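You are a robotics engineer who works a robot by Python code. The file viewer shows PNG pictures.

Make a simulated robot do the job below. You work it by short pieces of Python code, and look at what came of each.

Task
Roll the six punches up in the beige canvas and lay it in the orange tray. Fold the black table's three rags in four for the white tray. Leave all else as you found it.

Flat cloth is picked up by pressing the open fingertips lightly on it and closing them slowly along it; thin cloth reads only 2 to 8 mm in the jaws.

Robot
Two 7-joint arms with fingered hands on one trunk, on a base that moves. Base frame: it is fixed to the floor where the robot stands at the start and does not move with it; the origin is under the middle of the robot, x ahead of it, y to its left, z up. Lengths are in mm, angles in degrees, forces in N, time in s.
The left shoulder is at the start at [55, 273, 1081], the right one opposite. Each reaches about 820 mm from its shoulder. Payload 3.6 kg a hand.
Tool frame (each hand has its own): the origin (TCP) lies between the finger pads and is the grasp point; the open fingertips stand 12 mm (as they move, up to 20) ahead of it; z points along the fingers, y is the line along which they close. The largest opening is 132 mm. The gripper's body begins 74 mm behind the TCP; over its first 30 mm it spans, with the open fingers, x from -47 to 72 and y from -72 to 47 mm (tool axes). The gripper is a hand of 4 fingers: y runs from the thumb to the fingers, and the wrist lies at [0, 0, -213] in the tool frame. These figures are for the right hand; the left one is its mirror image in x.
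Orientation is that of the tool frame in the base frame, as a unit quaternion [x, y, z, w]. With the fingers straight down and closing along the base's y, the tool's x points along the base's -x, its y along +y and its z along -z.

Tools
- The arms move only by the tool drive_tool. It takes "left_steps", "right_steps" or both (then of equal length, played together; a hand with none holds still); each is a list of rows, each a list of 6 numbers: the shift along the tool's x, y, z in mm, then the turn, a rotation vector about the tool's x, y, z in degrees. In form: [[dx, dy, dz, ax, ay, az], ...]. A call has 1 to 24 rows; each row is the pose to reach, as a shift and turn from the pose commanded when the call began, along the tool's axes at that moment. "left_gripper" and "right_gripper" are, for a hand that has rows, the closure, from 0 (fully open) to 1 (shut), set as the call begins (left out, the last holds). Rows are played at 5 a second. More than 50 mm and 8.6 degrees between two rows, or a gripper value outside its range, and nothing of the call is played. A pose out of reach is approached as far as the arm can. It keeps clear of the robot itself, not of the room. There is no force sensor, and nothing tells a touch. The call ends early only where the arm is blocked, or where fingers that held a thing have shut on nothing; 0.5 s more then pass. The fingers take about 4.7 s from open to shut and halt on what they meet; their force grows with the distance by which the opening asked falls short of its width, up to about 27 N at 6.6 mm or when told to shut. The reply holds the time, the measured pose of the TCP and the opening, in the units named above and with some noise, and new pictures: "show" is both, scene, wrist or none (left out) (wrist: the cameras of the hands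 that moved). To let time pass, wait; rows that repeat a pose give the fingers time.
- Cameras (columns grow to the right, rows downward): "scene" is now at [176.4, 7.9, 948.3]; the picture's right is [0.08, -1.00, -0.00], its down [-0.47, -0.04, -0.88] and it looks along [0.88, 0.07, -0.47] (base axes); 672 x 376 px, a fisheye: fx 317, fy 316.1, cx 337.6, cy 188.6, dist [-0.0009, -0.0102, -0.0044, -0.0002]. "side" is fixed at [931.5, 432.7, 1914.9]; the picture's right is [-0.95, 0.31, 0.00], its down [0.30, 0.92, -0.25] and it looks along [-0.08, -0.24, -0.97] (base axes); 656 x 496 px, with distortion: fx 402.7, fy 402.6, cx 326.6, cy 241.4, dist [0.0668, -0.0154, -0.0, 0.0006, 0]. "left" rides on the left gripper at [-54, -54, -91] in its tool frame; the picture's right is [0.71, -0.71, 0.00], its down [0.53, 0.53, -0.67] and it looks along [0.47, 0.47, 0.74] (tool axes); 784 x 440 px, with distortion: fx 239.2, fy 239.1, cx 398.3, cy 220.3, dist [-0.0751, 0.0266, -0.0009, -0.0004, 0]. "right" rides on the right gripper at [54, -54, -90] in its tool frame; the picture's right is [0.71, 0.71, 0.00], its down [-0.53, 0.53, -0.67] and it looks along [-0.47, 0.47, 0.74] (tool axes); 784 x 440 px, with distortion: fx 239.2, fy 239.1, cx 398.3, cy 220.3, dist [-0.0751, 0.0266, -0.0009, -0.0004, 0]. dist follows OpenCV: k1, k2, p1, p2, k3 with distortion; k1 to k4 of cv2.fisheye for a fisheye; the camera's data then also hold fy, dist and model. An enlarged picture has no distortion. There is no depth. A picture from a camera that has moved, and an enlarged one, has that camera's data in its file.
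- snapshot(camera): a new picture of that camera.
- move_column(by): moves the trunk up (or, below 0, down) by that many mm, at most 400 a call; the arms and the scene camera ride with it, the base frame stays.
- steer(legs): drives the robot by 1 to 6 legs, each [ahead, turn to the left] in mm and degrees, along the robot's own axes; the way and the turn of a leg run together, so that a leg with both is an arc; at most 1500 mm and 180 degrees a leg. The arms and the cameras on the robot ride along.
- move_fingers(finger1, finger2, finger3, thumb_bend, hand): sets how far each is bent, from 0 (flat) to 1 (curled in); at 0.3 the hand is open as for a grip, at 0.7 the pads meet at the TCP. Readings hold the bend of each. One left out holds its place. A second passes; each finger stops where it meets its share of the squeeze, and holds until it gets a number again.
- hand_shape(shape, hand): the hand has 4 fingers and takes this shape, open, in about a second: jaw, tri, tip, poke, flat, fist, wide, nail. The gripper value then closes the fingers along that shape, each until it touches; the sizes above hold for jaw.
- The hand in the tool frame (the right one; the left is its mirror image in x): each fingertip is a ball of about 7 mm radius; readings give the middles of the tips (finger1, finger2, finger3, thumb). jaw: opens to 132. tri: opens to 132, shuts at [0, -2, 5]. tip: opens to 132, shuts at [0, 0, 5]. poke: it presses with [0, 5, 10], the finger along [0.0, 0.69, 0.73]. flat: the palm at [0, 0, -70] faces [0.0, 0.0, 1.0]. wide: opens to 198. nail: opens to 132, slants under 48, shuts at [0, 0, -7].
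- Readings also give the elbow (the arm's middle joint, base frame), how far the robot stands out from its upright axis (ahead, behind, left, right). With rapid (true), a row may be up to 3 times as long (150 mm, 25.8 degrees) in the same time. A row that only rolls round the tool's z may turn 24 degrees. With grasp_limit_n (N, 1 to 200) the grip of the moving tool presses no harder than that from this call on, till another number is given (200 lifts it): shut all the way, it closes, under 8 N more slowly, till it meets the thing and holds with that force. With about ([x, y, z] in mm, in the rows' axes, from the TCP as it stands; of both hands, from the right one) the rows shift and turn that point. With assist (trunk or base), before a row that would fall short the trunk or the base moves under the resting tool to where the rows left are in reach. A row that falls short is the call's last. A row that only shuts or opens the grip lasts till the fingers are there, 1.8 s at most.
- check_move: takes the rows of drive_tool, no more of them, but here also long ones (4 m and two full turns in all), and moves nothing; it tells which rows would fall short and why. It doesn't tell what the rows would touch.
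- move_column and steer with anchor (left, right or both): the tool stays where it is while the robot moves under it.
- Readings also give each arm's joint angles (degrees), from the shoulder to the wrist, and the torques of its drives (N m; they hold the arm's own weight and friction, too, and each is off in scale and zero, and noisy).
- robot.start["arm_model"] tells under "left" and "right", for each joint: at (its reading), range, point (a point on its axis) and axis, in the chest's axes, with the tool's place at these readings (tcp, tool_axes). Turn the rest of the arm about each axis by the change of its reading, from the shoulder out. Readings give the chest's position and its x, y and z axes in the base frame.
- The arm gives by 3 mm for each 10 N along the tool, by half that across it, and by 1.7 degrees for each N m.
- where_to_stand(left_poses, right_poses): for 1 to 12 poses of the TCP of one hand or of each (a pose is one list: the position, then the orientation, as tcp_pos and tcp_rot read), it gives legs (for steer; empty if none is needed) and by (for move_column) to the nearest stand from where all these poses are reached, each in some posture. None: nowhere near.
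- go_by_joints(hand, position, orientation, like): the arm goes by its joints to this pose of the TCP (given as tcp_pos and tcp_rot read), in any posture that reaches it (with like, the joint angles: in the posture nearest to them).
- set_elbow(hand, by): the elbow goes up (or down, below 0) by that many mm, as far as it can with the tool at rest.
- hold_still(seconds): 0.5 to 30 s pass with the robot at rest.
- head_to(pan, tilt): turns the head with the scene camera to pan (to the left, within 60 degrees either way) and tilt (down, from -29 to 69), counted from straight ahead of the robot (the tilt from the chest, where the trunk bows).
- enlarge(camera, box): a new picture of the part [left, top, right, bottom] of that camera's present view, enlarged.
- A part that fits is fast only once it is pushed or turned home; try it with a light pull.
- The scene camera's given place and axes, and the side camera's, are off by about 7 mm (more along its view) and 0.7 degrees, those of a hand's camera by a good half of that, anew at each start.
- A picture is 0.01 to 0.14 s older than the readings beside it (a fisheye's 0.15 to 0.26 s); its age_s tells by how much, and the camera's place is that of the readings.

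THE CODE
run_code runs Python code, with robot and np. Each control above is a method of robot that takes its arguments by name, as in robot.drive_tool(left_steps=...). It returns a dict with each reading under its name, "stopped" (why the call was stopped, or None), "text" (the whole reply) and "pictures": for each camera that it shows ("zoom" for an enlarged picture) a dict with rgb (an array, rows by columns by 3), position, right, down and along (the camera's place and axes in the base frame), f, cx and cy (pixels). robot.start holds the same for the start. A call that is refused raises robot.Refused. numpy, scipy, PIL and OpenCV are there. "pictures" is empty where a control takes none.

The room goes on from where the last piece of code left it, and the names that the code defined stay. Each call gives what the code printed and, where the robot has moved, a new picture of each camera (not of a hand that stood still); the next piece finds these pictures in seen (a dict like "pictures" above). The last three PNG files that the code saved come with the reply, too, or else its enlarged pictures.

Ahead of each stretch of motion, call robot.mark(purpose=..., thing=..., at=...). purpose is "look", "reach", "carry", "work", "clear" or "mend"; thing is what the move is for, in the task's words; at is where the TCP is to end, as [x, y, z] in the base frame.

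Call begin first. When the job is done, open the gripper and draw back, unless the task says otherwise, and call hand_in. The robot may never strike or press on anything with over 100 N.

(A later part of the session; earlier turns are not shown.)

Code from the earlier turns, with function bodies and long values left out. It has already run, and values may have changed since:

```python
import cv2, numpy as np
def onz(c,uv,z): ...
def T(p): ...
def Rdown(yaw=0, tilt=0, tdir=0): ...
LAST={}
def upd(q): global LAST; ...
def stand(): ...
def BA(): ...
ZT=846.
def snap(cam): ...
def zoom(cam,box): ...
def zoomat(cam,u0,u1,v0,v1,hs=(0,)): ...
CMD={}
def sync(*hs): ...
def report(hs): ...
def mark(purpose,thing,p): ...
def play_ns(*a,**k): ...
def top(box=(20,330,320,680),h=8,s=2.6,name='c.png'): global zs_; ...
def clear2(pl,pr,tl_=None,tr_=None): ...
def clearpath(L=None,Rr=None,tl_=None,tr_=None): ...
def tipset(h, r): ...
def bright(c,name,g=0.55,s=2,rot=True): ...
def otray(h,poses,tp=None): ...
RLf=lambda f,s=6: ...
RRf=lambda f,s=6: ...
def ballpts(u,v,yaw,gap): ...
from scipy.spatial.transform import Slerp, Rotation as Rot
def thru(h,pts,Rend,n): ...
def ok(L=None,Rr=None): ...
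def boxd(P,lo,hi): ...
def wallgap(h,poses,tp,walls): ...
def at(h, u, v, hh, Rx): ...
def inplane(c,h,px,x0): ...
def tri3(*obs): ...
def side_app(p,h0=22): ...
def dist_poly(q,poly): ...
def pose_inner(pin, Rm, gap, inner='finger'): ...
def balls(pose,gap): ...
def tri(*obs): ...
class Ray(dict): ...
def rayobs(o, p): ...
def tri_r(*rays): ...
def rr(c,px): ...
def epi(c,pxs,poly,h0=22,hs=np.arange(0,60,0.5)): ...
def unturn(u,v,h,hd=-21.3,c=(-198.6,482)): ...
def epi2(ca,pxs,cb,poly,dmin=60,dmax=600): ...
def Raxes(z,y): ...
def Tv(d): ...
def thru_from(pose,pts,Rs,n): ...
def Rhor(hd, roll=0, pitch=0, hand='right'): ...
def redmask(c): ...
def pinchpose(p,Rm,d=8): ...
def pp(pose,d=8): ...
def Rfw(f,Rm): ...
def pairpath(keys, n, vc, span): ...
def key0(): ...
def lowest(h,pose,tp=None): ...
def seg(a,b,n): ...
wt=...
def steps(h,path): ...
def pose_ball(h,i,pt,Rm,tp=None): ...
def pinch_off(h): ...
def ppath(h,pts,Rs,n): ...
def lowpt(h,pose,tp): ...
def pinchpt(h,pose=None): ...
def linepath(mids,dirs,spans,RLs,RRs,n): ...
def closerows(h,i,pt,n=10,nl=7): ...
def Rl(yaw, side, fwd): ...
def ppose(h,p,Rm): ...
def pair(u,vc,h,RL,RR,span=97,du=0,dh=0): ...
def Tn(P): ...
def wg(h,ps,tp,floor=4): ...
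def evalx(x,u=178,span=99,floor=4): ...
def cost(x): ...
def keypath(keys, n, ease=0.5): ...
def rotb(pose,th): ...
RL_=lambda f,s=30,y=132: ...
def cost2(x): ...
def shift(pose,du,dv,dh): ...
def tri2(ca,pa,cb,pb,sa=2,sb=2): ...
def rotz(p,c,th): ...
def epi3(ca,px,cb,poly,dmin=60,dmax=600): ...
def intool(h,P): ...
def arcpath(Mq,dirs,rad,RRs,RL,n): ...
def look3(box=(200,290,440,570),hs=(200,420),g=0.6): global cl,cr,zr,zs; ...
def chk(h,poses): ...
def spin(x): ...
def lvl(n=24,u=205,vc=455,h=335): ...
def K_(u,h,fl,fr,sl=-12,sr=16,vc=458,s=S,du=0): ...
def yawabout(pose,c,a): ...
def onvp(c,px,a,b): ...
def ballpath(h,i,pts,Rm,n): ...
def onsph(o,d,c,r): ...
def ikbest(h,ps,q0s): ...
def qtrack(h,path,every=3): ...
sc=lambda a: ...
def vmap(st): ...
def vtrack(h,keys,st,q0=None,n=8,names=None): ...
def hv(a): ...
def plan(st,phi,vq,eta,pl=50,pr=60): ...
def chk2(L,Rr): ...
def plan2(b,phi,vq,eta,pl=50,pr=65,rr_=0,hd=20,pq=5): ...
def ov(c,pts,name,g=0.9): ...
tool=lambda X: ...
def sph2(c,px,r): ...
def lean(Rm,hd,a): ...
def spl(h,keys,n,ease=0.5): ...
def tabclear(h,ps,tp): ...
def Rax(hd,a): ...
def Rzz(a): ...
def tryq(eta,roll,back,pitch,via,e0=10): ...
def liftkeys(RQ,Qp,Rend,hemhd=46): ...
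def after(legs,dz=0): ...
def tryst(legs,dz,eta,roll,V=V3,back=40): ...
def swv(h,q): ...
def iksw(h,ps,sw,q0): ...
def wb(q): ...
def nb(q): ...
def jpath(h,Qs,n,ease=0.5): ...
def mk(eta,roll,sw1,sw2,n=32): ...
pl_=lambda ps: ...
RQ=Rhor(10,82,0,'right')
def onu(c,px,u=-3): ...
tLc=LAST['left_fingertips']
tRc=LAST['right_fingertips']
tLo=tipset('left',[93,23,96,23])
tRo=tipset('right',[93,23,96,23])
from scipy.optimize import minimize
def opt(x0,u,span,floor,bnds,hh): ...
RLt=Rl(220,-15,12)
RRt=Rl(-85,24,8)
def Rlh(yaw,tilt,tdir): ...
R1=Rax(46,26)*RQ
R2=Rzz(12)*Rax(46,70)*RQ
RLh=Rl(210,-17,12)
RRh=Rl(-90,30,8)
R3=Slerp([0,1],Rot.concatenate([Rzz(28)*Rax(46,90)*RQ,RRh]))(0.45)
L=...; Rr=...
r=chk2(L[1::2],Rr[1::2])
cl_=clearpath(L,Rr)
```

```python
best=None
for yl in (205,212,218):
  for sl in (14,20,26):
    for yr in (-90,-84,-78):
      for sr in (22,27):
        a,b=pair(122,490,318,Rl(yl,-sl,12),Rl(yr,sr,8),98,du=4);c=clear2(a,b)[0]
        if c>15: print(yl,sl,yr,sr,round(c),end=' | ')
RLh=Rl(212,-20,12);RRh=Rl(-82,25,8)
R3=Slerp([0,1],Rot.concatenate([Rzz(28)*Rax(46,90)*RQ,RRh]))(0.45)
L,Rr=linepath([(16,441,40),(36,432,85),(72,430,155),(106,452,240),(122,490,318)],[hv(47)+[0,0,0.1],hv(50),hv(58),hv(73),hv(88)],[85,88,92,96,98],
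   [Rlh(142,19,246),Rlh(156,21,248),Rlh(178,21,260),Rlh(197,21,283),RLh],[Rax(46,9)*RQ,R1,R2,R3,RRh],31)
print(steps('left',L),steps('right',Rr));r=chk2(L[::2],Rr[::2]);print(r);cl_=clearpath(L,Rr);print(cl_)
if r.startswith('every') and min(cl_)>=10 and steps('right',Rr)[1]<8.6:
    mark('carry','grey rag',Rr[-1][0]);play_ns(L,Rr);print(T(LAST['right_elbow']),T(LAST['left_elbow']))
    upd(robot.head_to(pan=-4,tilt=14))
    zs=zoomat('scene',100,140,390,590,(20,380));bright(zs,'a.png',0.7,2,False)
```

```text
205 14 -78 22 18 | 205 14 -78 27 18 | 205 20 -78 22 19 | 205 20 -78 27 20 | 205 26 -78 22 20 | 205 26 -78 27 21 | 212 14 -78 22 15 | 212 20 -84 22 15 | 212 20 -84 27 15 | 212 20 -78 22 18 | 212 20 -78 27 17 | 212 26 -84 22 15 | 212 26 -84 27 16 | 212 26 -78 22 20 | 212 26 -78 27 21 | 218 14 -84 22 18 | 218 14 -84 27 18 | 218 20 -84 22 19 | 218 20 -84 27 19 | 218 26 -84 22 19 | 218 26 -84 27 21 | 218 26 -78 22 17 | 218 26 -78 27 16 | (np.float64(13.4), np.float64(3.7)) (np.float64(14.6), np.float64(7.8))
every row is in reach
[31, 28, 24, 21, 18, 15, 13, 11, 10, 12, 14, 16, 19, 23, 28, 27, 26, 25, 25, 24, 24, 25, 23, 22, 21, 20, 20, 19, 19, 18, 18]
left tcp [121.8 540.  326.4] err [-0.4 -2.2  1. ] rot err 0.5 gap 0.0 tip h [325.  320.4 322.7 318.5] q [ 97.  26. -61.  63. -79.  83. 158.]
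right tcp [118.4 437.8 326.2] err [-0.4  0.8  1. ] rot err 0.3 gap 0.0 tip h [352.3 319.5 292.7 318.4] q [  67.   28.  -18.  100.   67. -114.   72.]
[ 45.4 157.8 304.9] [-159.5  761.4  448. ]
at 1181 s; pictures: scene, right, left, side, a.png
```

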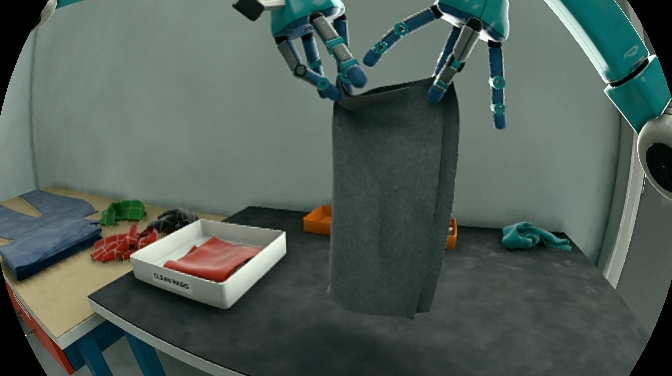

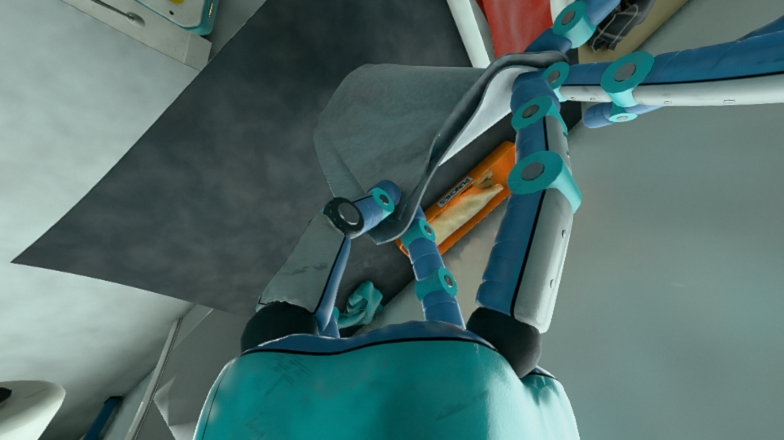

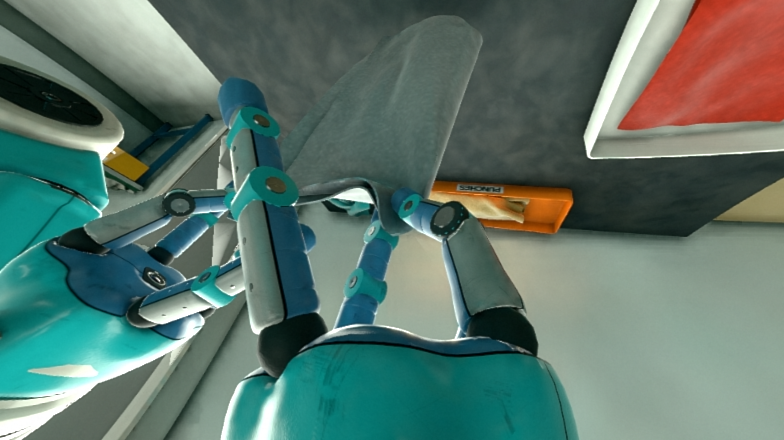

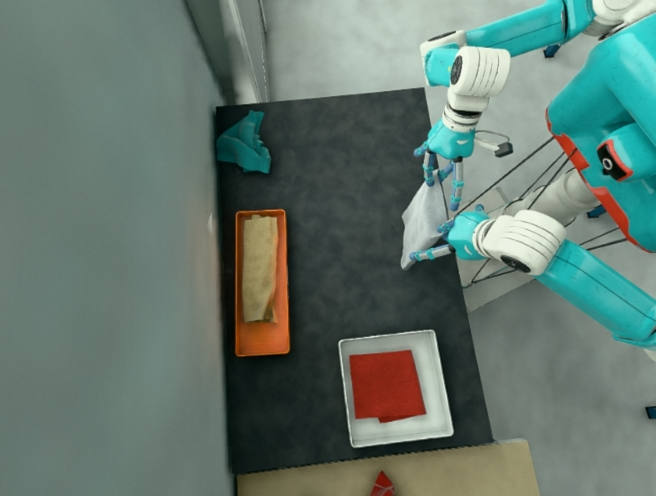

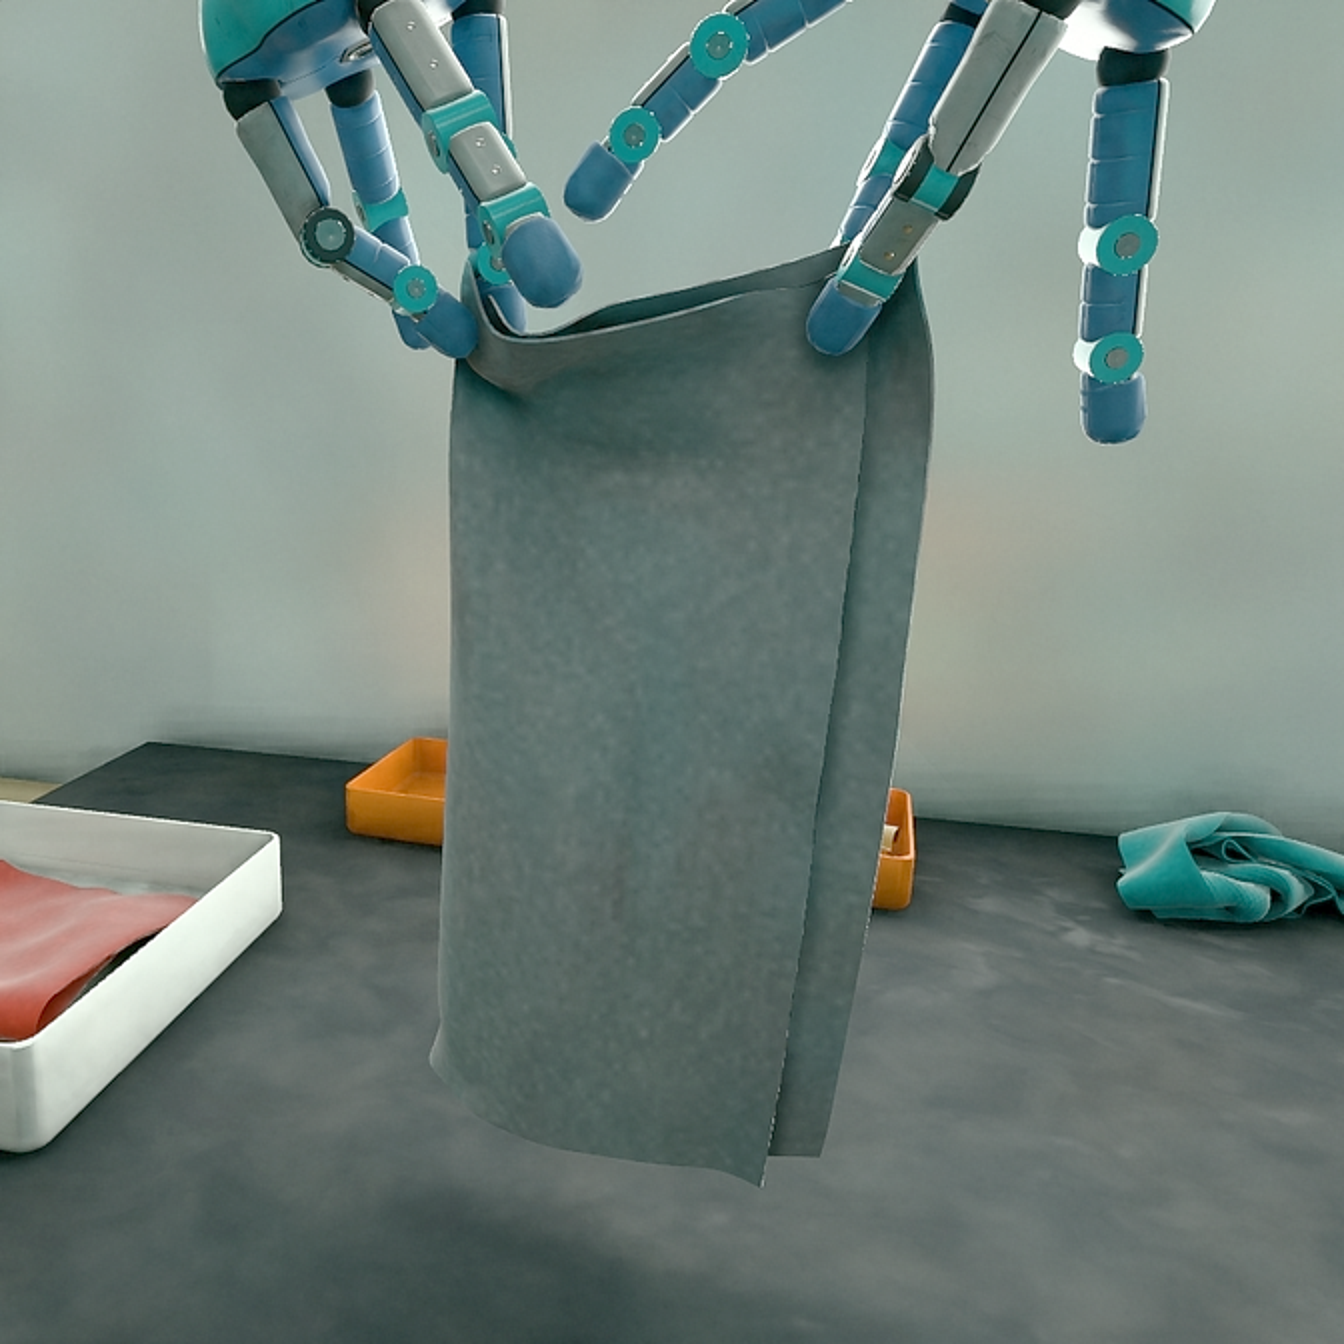

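```python
print('bottom',tri2(zs,(765,1187),snap('side'),(806,435)) )
RLt=Rl(214,-20,12);RRt=Rl(-80,21,8)
for vc in (818,824,830): print(vc,np.round(evalx((214,-80,20,21,12,8,vc,66),252,98,22)),np.round(evalx((214,-80,20,21,12,8,vc,60),245,98,22)))
DK=[(270,800,345),(296,824,322),(288,824,298),(250,824,278),(200,824,252),(155,824,215),(132,824,172),(150,824,148),(190,824,134),(228,824,108),(252,824,68)]
for legs,dz in [([[225,8]],0),([[225,8]],40),([[215,4]],40),([[235,12]],40)]:
    st=after(legs,dz);f,g,gi=vmap(st)
    ps=[pair(u,vc,h,RLt,RRt,98) for u,vc,h in DK]
    print(legs,dz,np.round(st),'strip at',T(g((CMD['left'][0]+CMD['right'][0])/2)).round(0),chk2([f(x[0]) for x in ps],[f(x[1]) for x in ps])[:300])
```

```text
bottom (array([127.2, 428.1,  36.4]), [7.9, 7.9])
818 [18. 15. 12.] [18. 17.  6.]
824 [18. 15. 12.] [18. 17.  6.]
830 [18. 15. 10.] [18. 14.  6.]
[[225, 8]] 0 [-191.  467.   28.    0.] strip at [305. 652. 325.] every row is in reach
[[225, 8]] 40 [-191.  467.   28.   40.] strip at [305. 652. 365.] every row is in reach
[[215, 4]] 40 [-197.  456.   24.   40.] strip at [310. 606. 365.] every row is in reach
[[235, 12]] 40 [-186.  479.   32.   40.] strip at [296. 698. 365.] every row is in reach
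at 1181 s; pictures: scene, side
```

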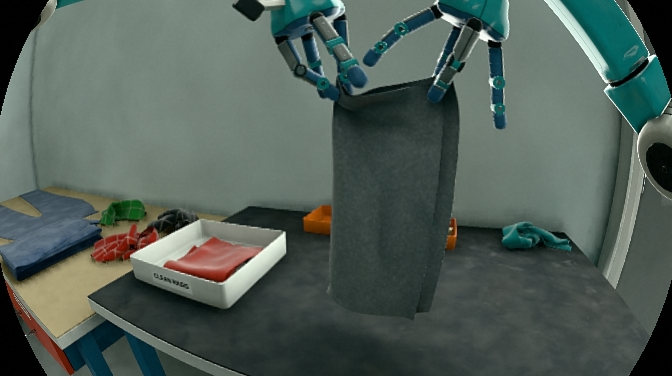

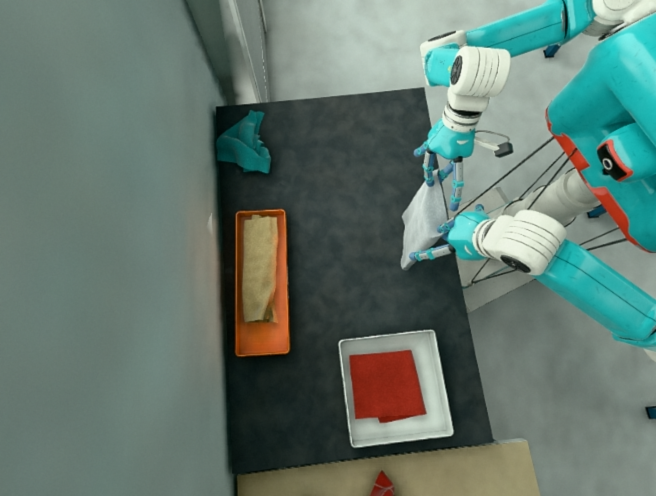

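```python
st=after([[225,8]],40);f,g,gi=vmap(st)
mark('carry','grey rag',gi(CMD['right'])[0])
upd(robot.move_column(by=40));upd(robot.steer(legs=[[225,8]]));sync('left','right');print(stand());report(['left','right']);print(pinchpt('left'),pinchpt('right'))
upd(robot.head_to(pan=12,tilt=20))
zs=zoomat('scene',150,330,570,900,(0,380));bright(zs,'a.png',0.7,2,False)
```

```text
(np.float64(-188.33880589799156), np.float64(462.6056140957637), 28.299999999999997)
left tcp [294.  695.7 367.1] err [0. 0. 0.] rot err 0.0 gap 0.0 tip h [365.5 361.  363.6 359.2] q [101.  27. -69.  63. -72.  79. 157.]
right tcp [305.1 594.  366.8] err [0. 0. 0.] rot err 0.0 gap 0.0 tip h [392.9 360.1 333.3 359. ] q [  67.   30.  -20.   99.   69. -112.   73.]
[296.6 692.5 360.1] [306.  598.1 359.6]
at 1188 s; pictures: scene, right, left, side, a.png
```

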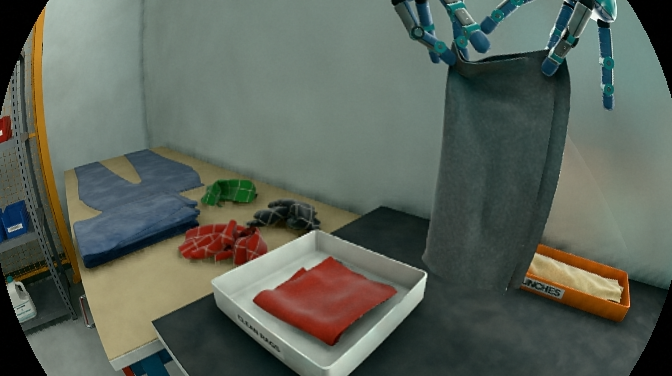

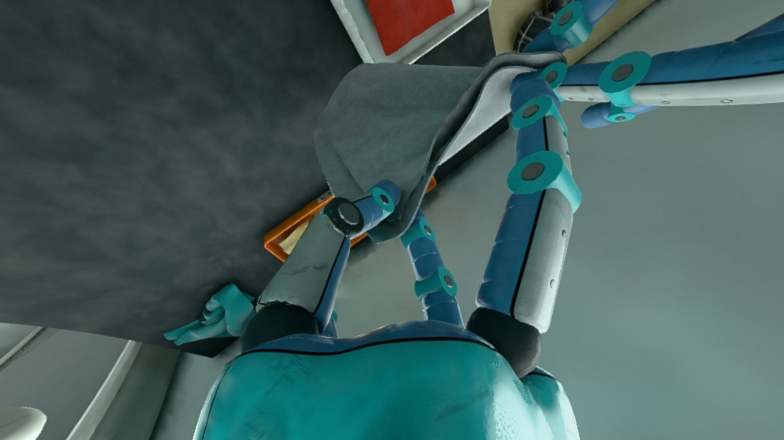

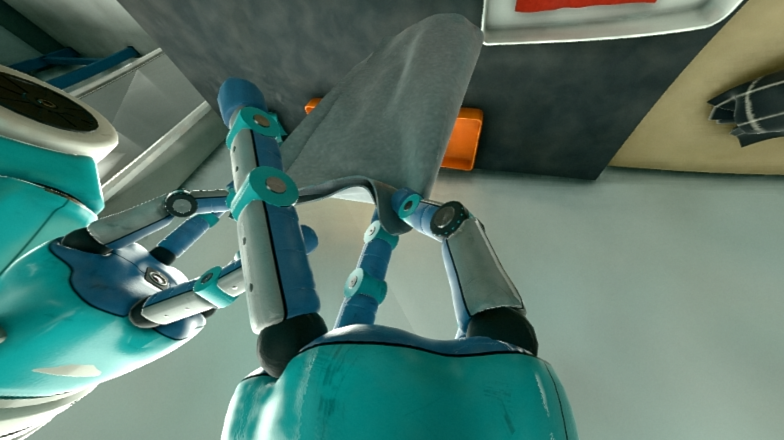

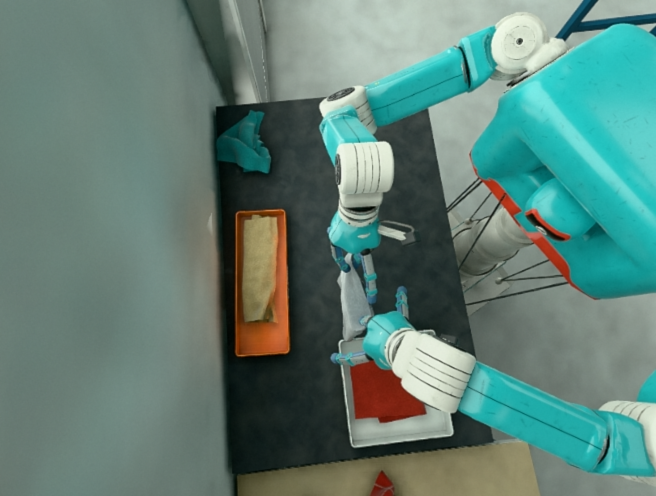

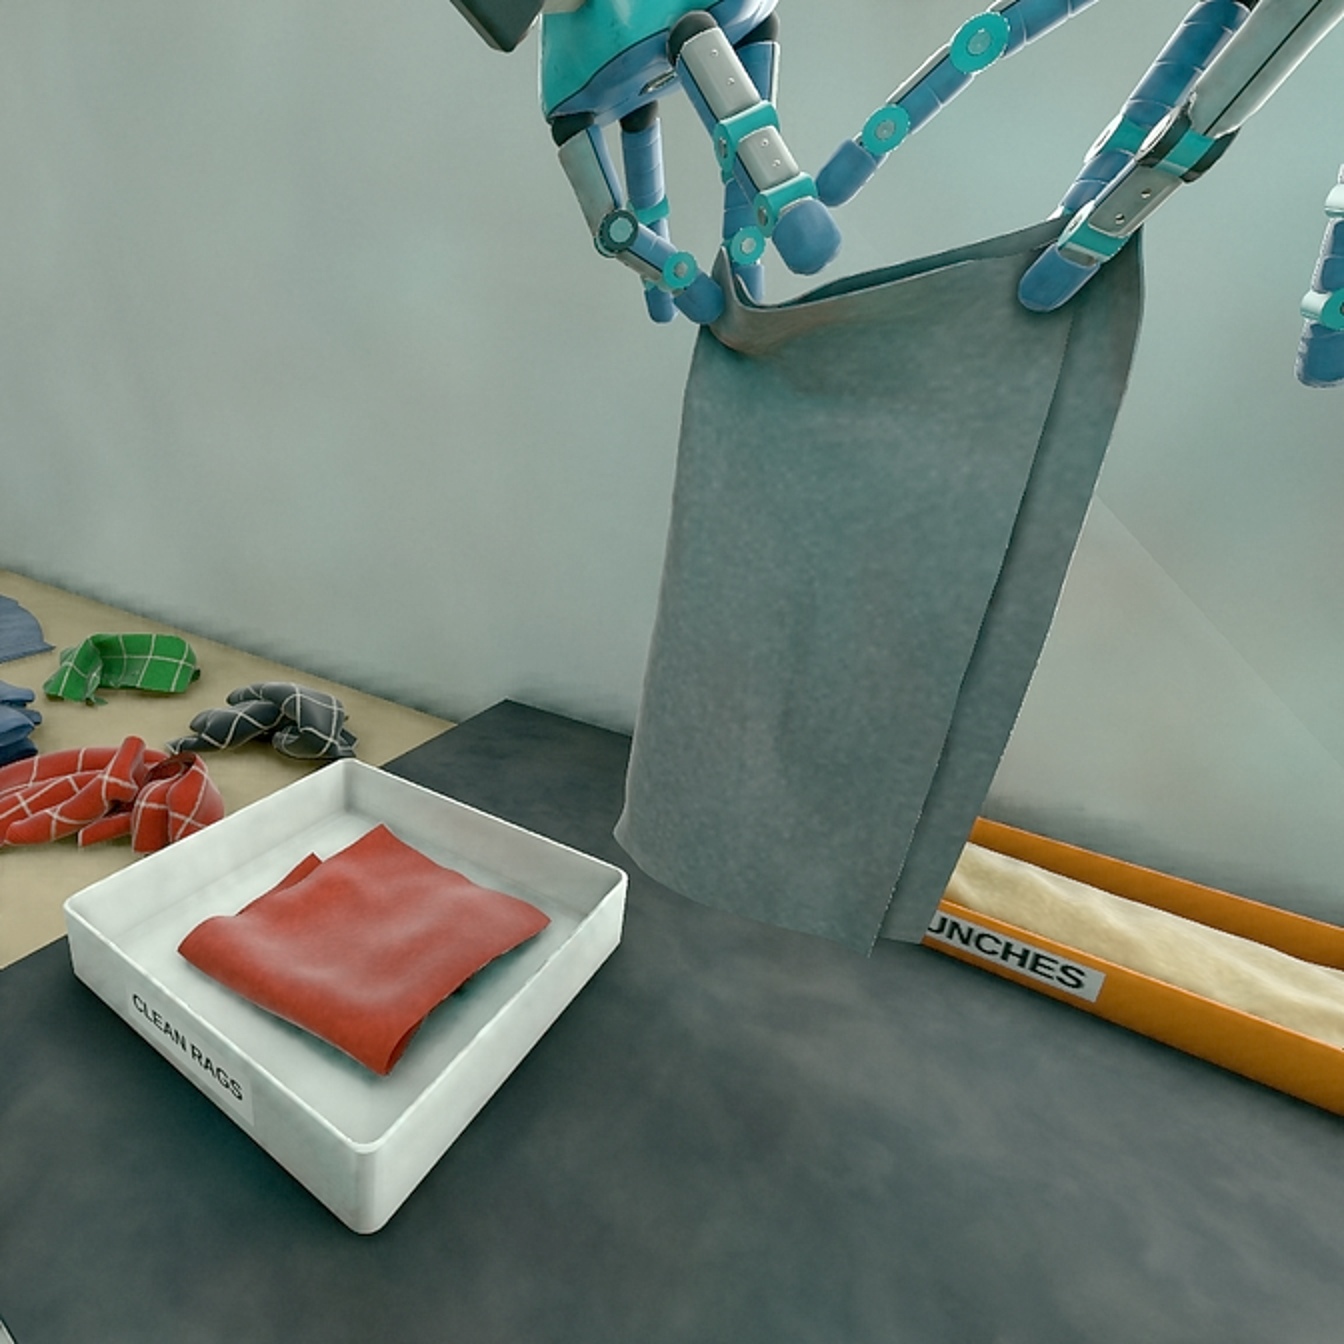

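```python
zr=zoom('right',(290,40,490,220));bright(zr,'a.png',0.7,2,False)
zl=zoom('left',(280,0,500,160));bright(zl,'b.png',0.7,2,False)
zd=zoomat('side',270,350,560,730,(90,));bright(zd,'c.png',0.8,2,False)
for nm,px in [('N',(615,833)),('mid',(735,915)),('Pn',(868,958)),('Pf',(922,945))]:
    print(nm,[T(onz(zs,(px[0]/2,px[1]/2),ZT+h)).round(0).tolist() for h in (80,88,96)])
```

```text
N [[324.0, 725.0, 80.0], [311.0, 720.0, 88.0], [299.0, 715.0, 96.0]]
mid [[295.0, 648.0, 80.0], [283.0, 645.0, 88.0], [272.0, 643.0, 96.0]]
Pn [[303.0, 592.0, 80.0], [292.0, 592.0, 88.0], [281.0, 591.0, 96.0]]
Pf [[329.0, 575.0, 80.0], [317.0, 575.0, 88.0], [305.0, 575.0, 96.0]]
at 1188 s; pictures: a.png, b.png, c.png
```

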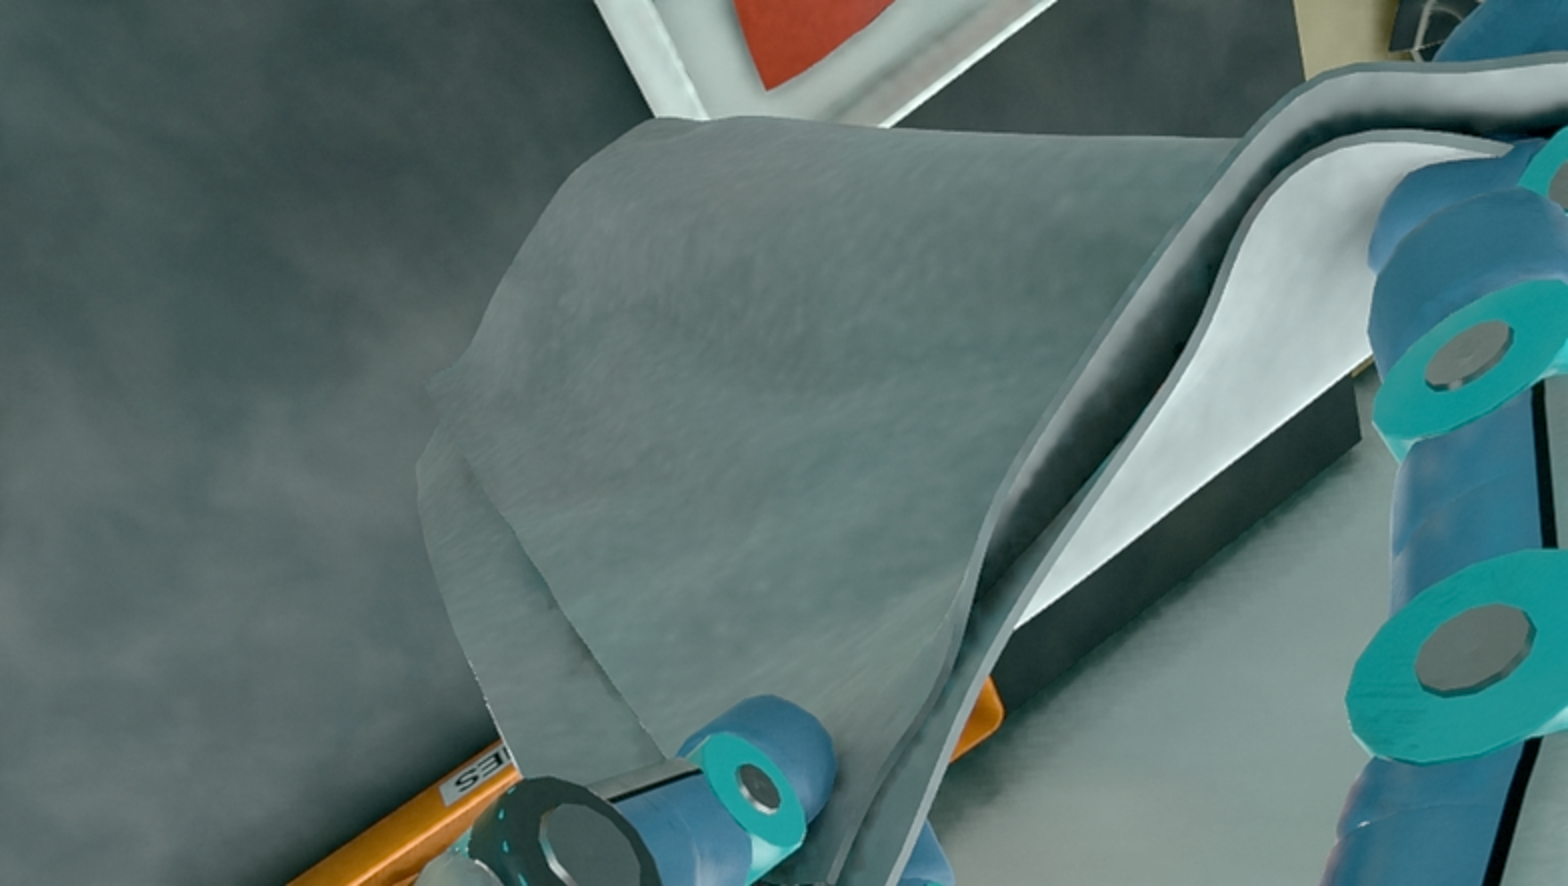

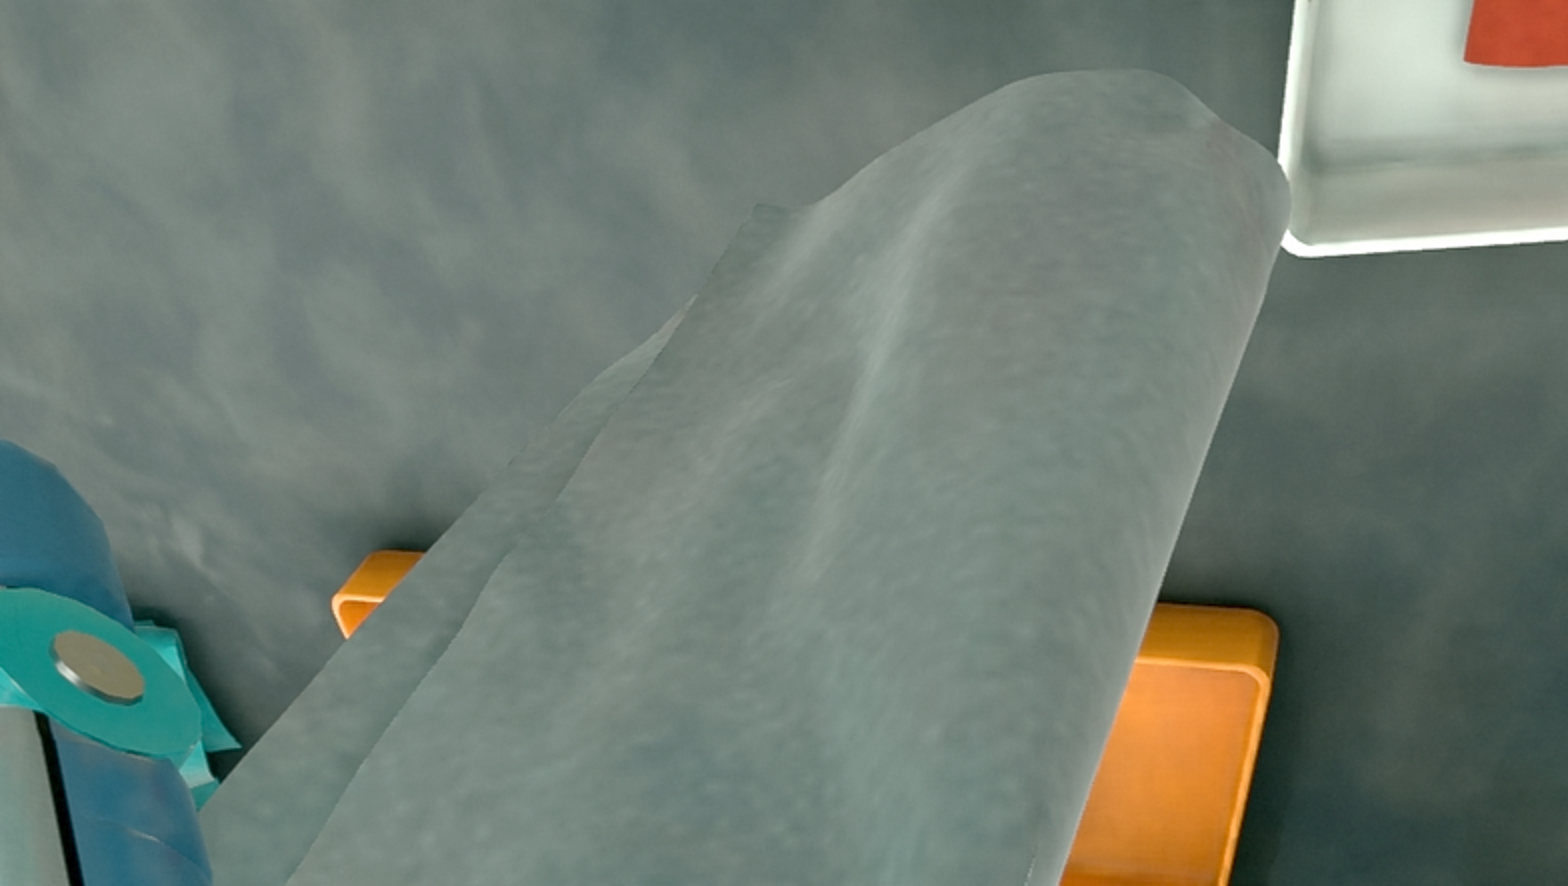

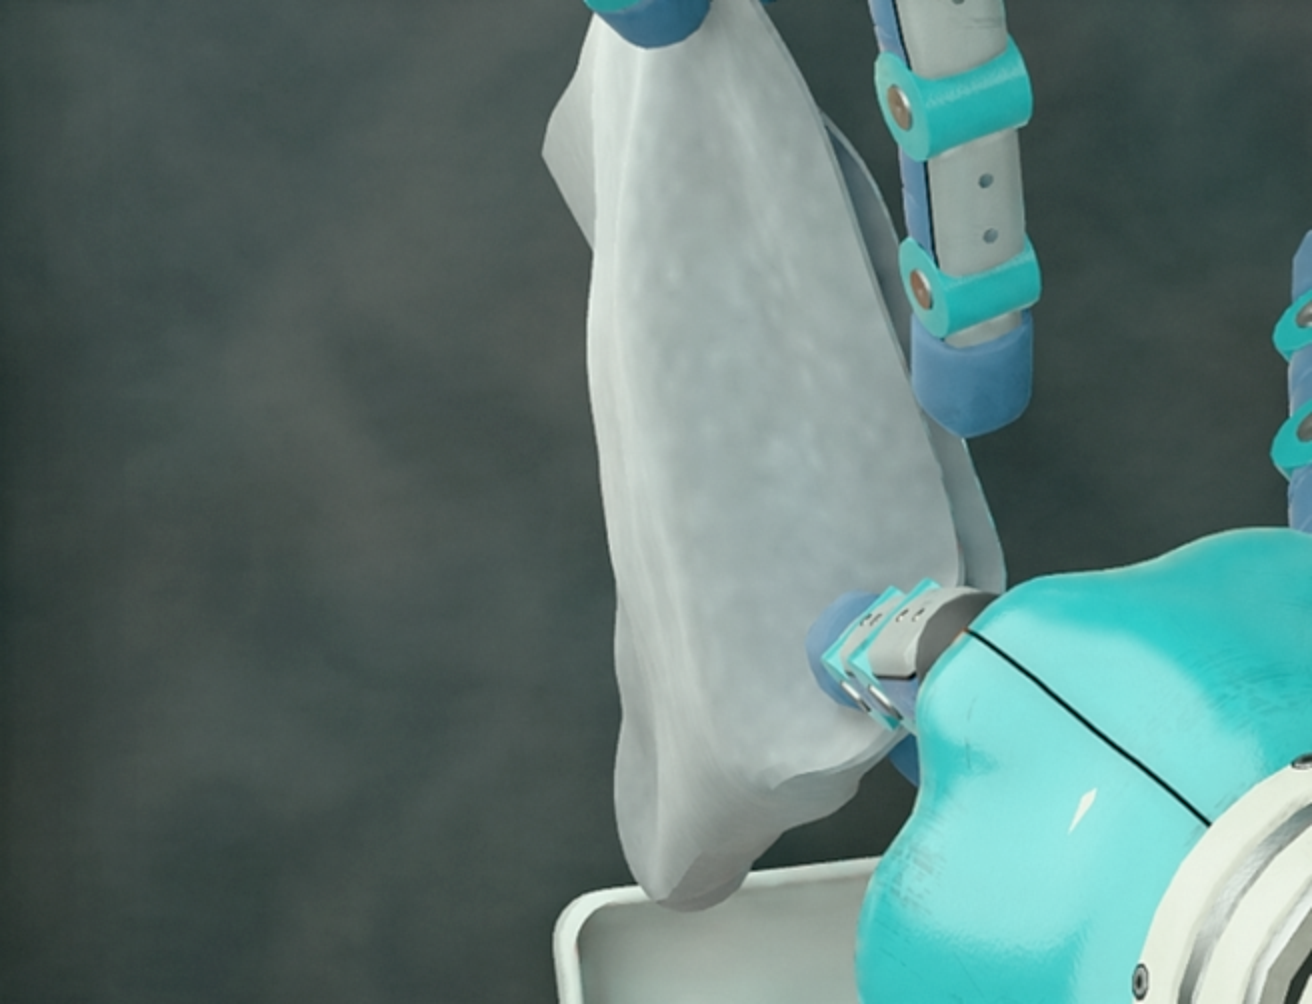

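```python
RLt=Rl(214,-20,14);RRt=Rl(-80,22,8)
K1=[(215,765,356),(152,820,338),(138,826,307),(162,826,293),(197,826,279),(230,826,254),(270,826,220),(318,826,176)]
L,Rr=keypath([(u,vc,h,97,0,RLt,RRt) for u,vc,h in K1],36)
K2=[(312,826,148),(275,826,136),(240,826,114),(215,826,70)]
ex=[pair(u,vc,h,RLt,RRt,97) for u,vc,h in K2]
print(steps('left',L),steps('right',Rr),min(clearpath(L,Rr)));r=chk2(L[1::2]+[x[0] for x in ex],Rr[1::2]+[x[1] for x in ex]);print(r)
print([((pinchpt('left',a)+pinchpt('right',b))/2).round(0).tolist() for a,b in zip(L[::3],Rr[::3])])
print(np.round(evalx((214,-80,20,22,14,8,826,68),215,97,30)))
if r.startswith('every') and min(clearpath(L,Rr))>12:
    mark('work','grey rag',Rr[-1][0]);play_ns(L,Rr)
    zs=zoomat('scene',120,340,720,940,(0,190));bright(zs,'a.png',0.7,2,False)
    top((80,360,690,970),25,3,'b.png')
```

```text
(np.float64(18.3), np.float64(0.7)) (np.float64(18.3), np.float64(0.8)) 14
every row is in reach
[[297.0, 653.0, 359.0], [281.0, 680.0, 358.0], [259.0, 712.0, 357.0], [231.0, 747.0, 356.0], [197.0, 784.0, 356.0], [158.0, 817.0, 343.0], [140.0, 826.0, 304.0], [184.0, 826.0, 285.0], [221.0, 826.0, 261.0], [254.0, 826.0, 234.0], [283.0, 826.0, 208.0], [306.0, 826.0, 187.0]]
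[16. 19.  5.]
left tcp [316.3 877.1 182.3] err [ 0.7 -0.9 -0.6] rot err 0.2 gap 0.0 tip h [179.8 176.4 179.7 174.4] q [ 83.  22. -69.  26. -73.  76. 110.]
right tcp [317.  775.  183.3] err [ 0.6  1.1 -0.1] rot err 0.3 gap 0.0 tip h [205.4 176.5 154.1 175.3] q [ 76.  11. -53.  57.  61. -75.  72.]
at 1197 s; pictures: scene, right, left, side, a.png, b.png
```

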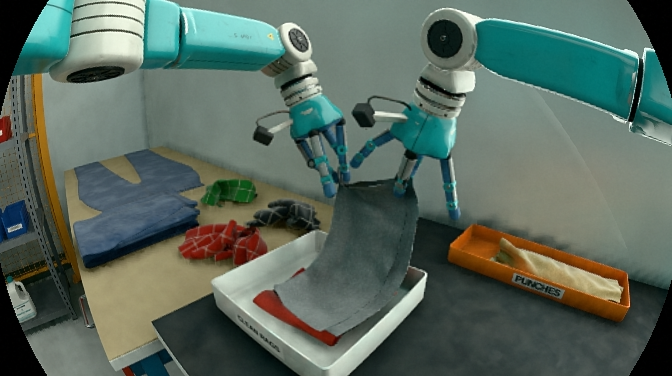

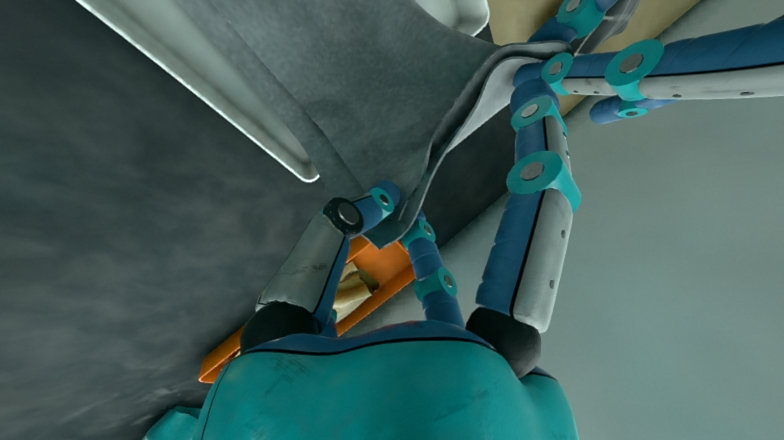

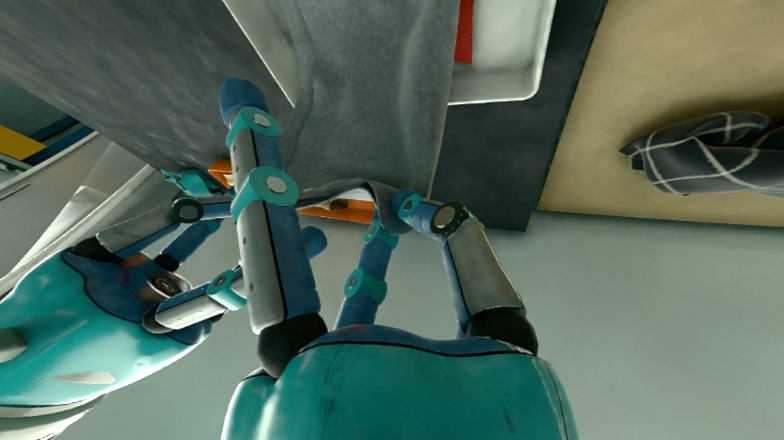

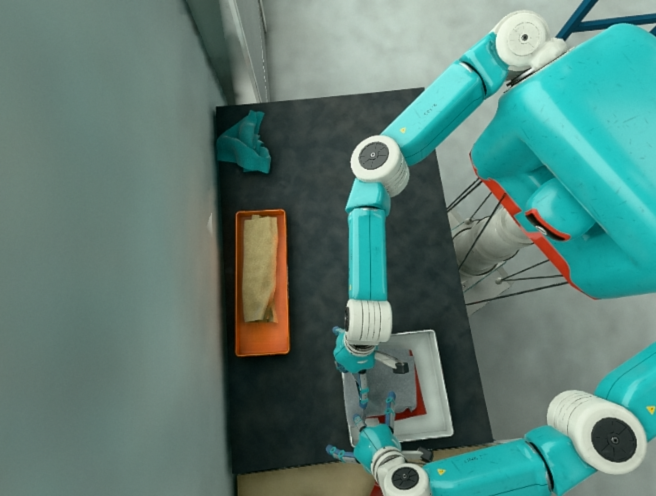

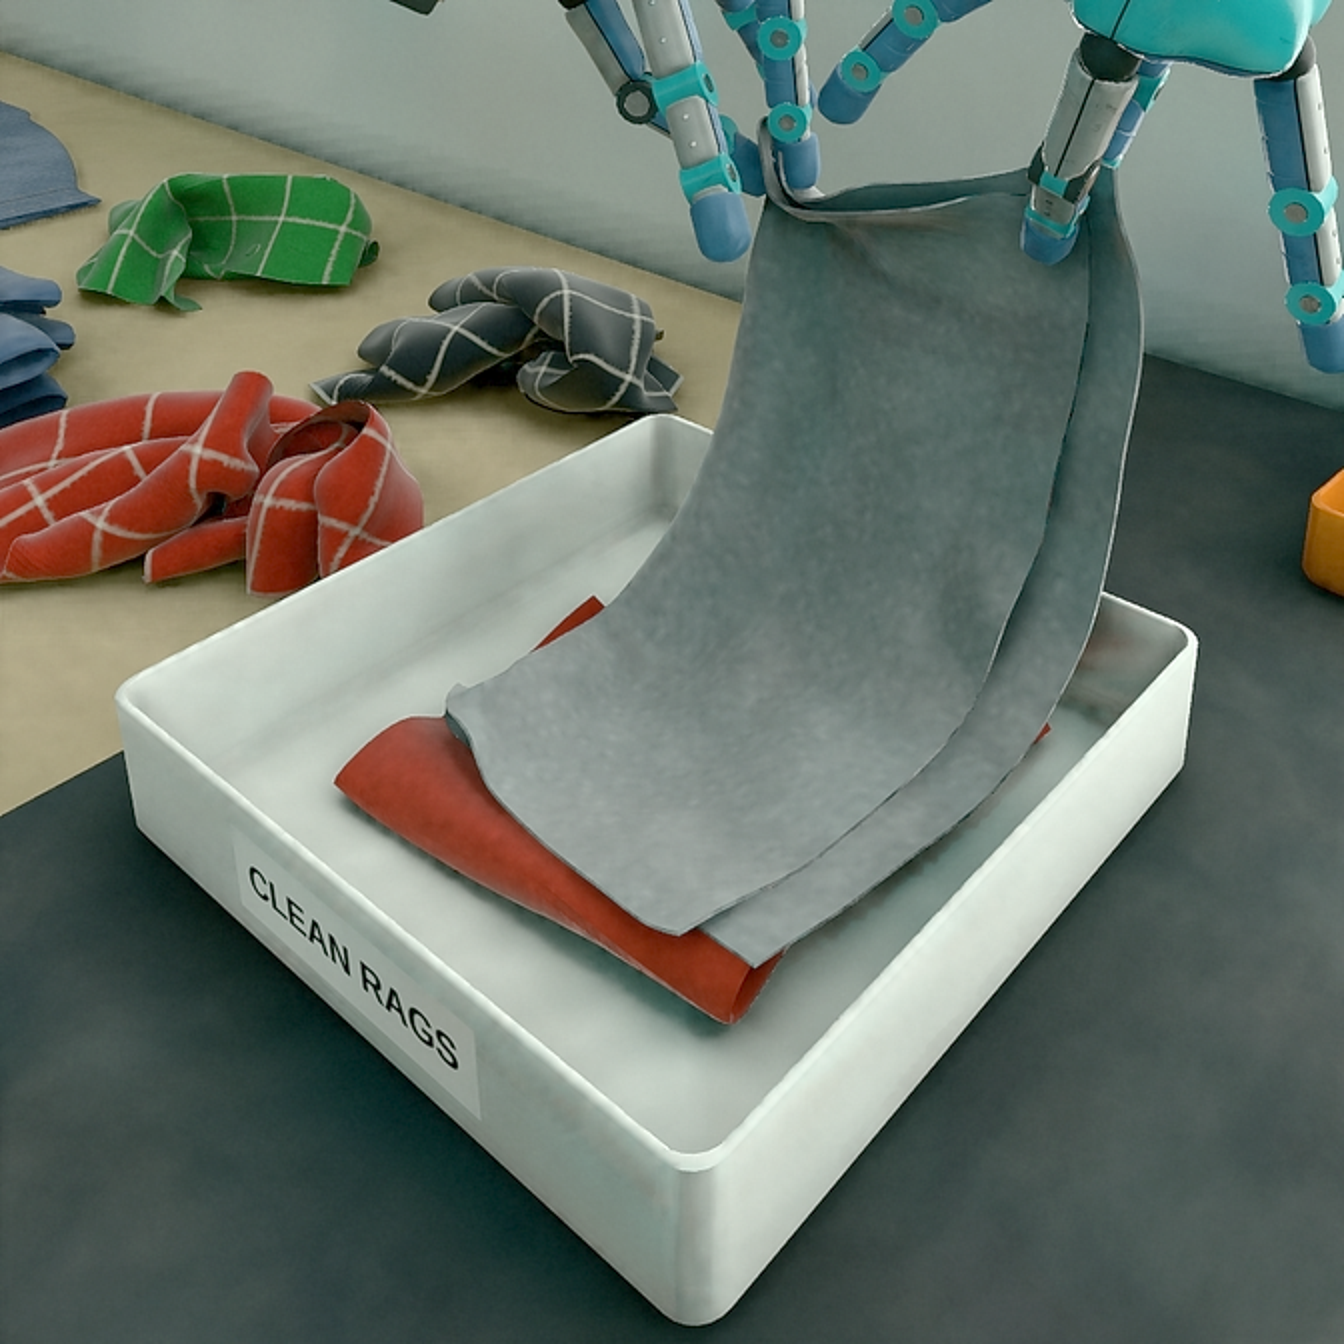

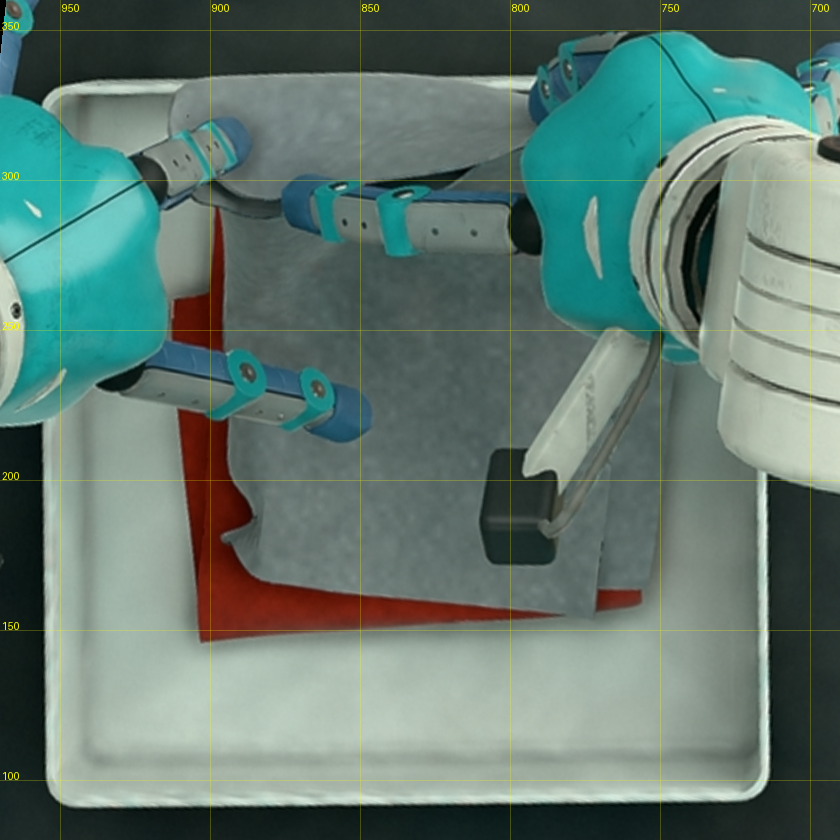

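```python
RRe=Rl(-78,17,6);RLe=Rl(216,-20,12)
for du in (0,7):
  for hh in (66,72):
    a,b=pair(212,826,hh,RLe,RRe,97,du);print(du,hh,round(min(clear2(a,b,tLo,tRo)[0],clear2(a,b,tLc,tRc)[0])),round(min(wg('left',a,tLo,35),wg('left',a,tLc,35))),round(min(wg('right',b,tRo,25),wg('right',b,tRc,25))))
L,Rr=keypath([(313,826,150,97,0,RLt,RRt),(277,826,138,97,2,RLt,Rl(-79,20,7)),(244,826,117,97,4,RLe,Rl(-78,18,6)),(222,826,88,97,6,RLe,RRe)],16)
r=chk2(L,Rr);print(r,min(clearpath(L,Rr)),min(wg('right',x,tRc,25) for x in Rr))
if r.startswith('every') and min(clearpath(L,Rr))>12:
    mark('work','grey rag',Rr[-1][0]);play_ns(L,Rr)
    zs=zoomat('scene',130,330,730,920,(0,110));bright(zs,'a.png',0.7,2,False)
    top((80,360,690,970),30,3,'b.png')
```

```text
0 66 18 12 15
0 72 18 18 17
7 66 15 12 15
7 72 15 18 17
every row is in reach 14 24.94105230007125
left tcp [221.8 877.5  94.7] err [-1.  -0.4 -0.3] rot err 0.1 gap 0.0 tip h [95.6 88.5 88.9 86.8] q [ 69.  41. -73.  66. -78.  64. 127.]
right tcp [218.3 776.   96.2] err [0.6 1.3 0.5] rot err 0.5 gap 0.0 tip h [112.5  88.8  73.3  88.2] q [ 68.   5. -62.  65.  54. -75.  84.]
at 1200 s; pictures: scene, right, left, side, a.png, b.png
```

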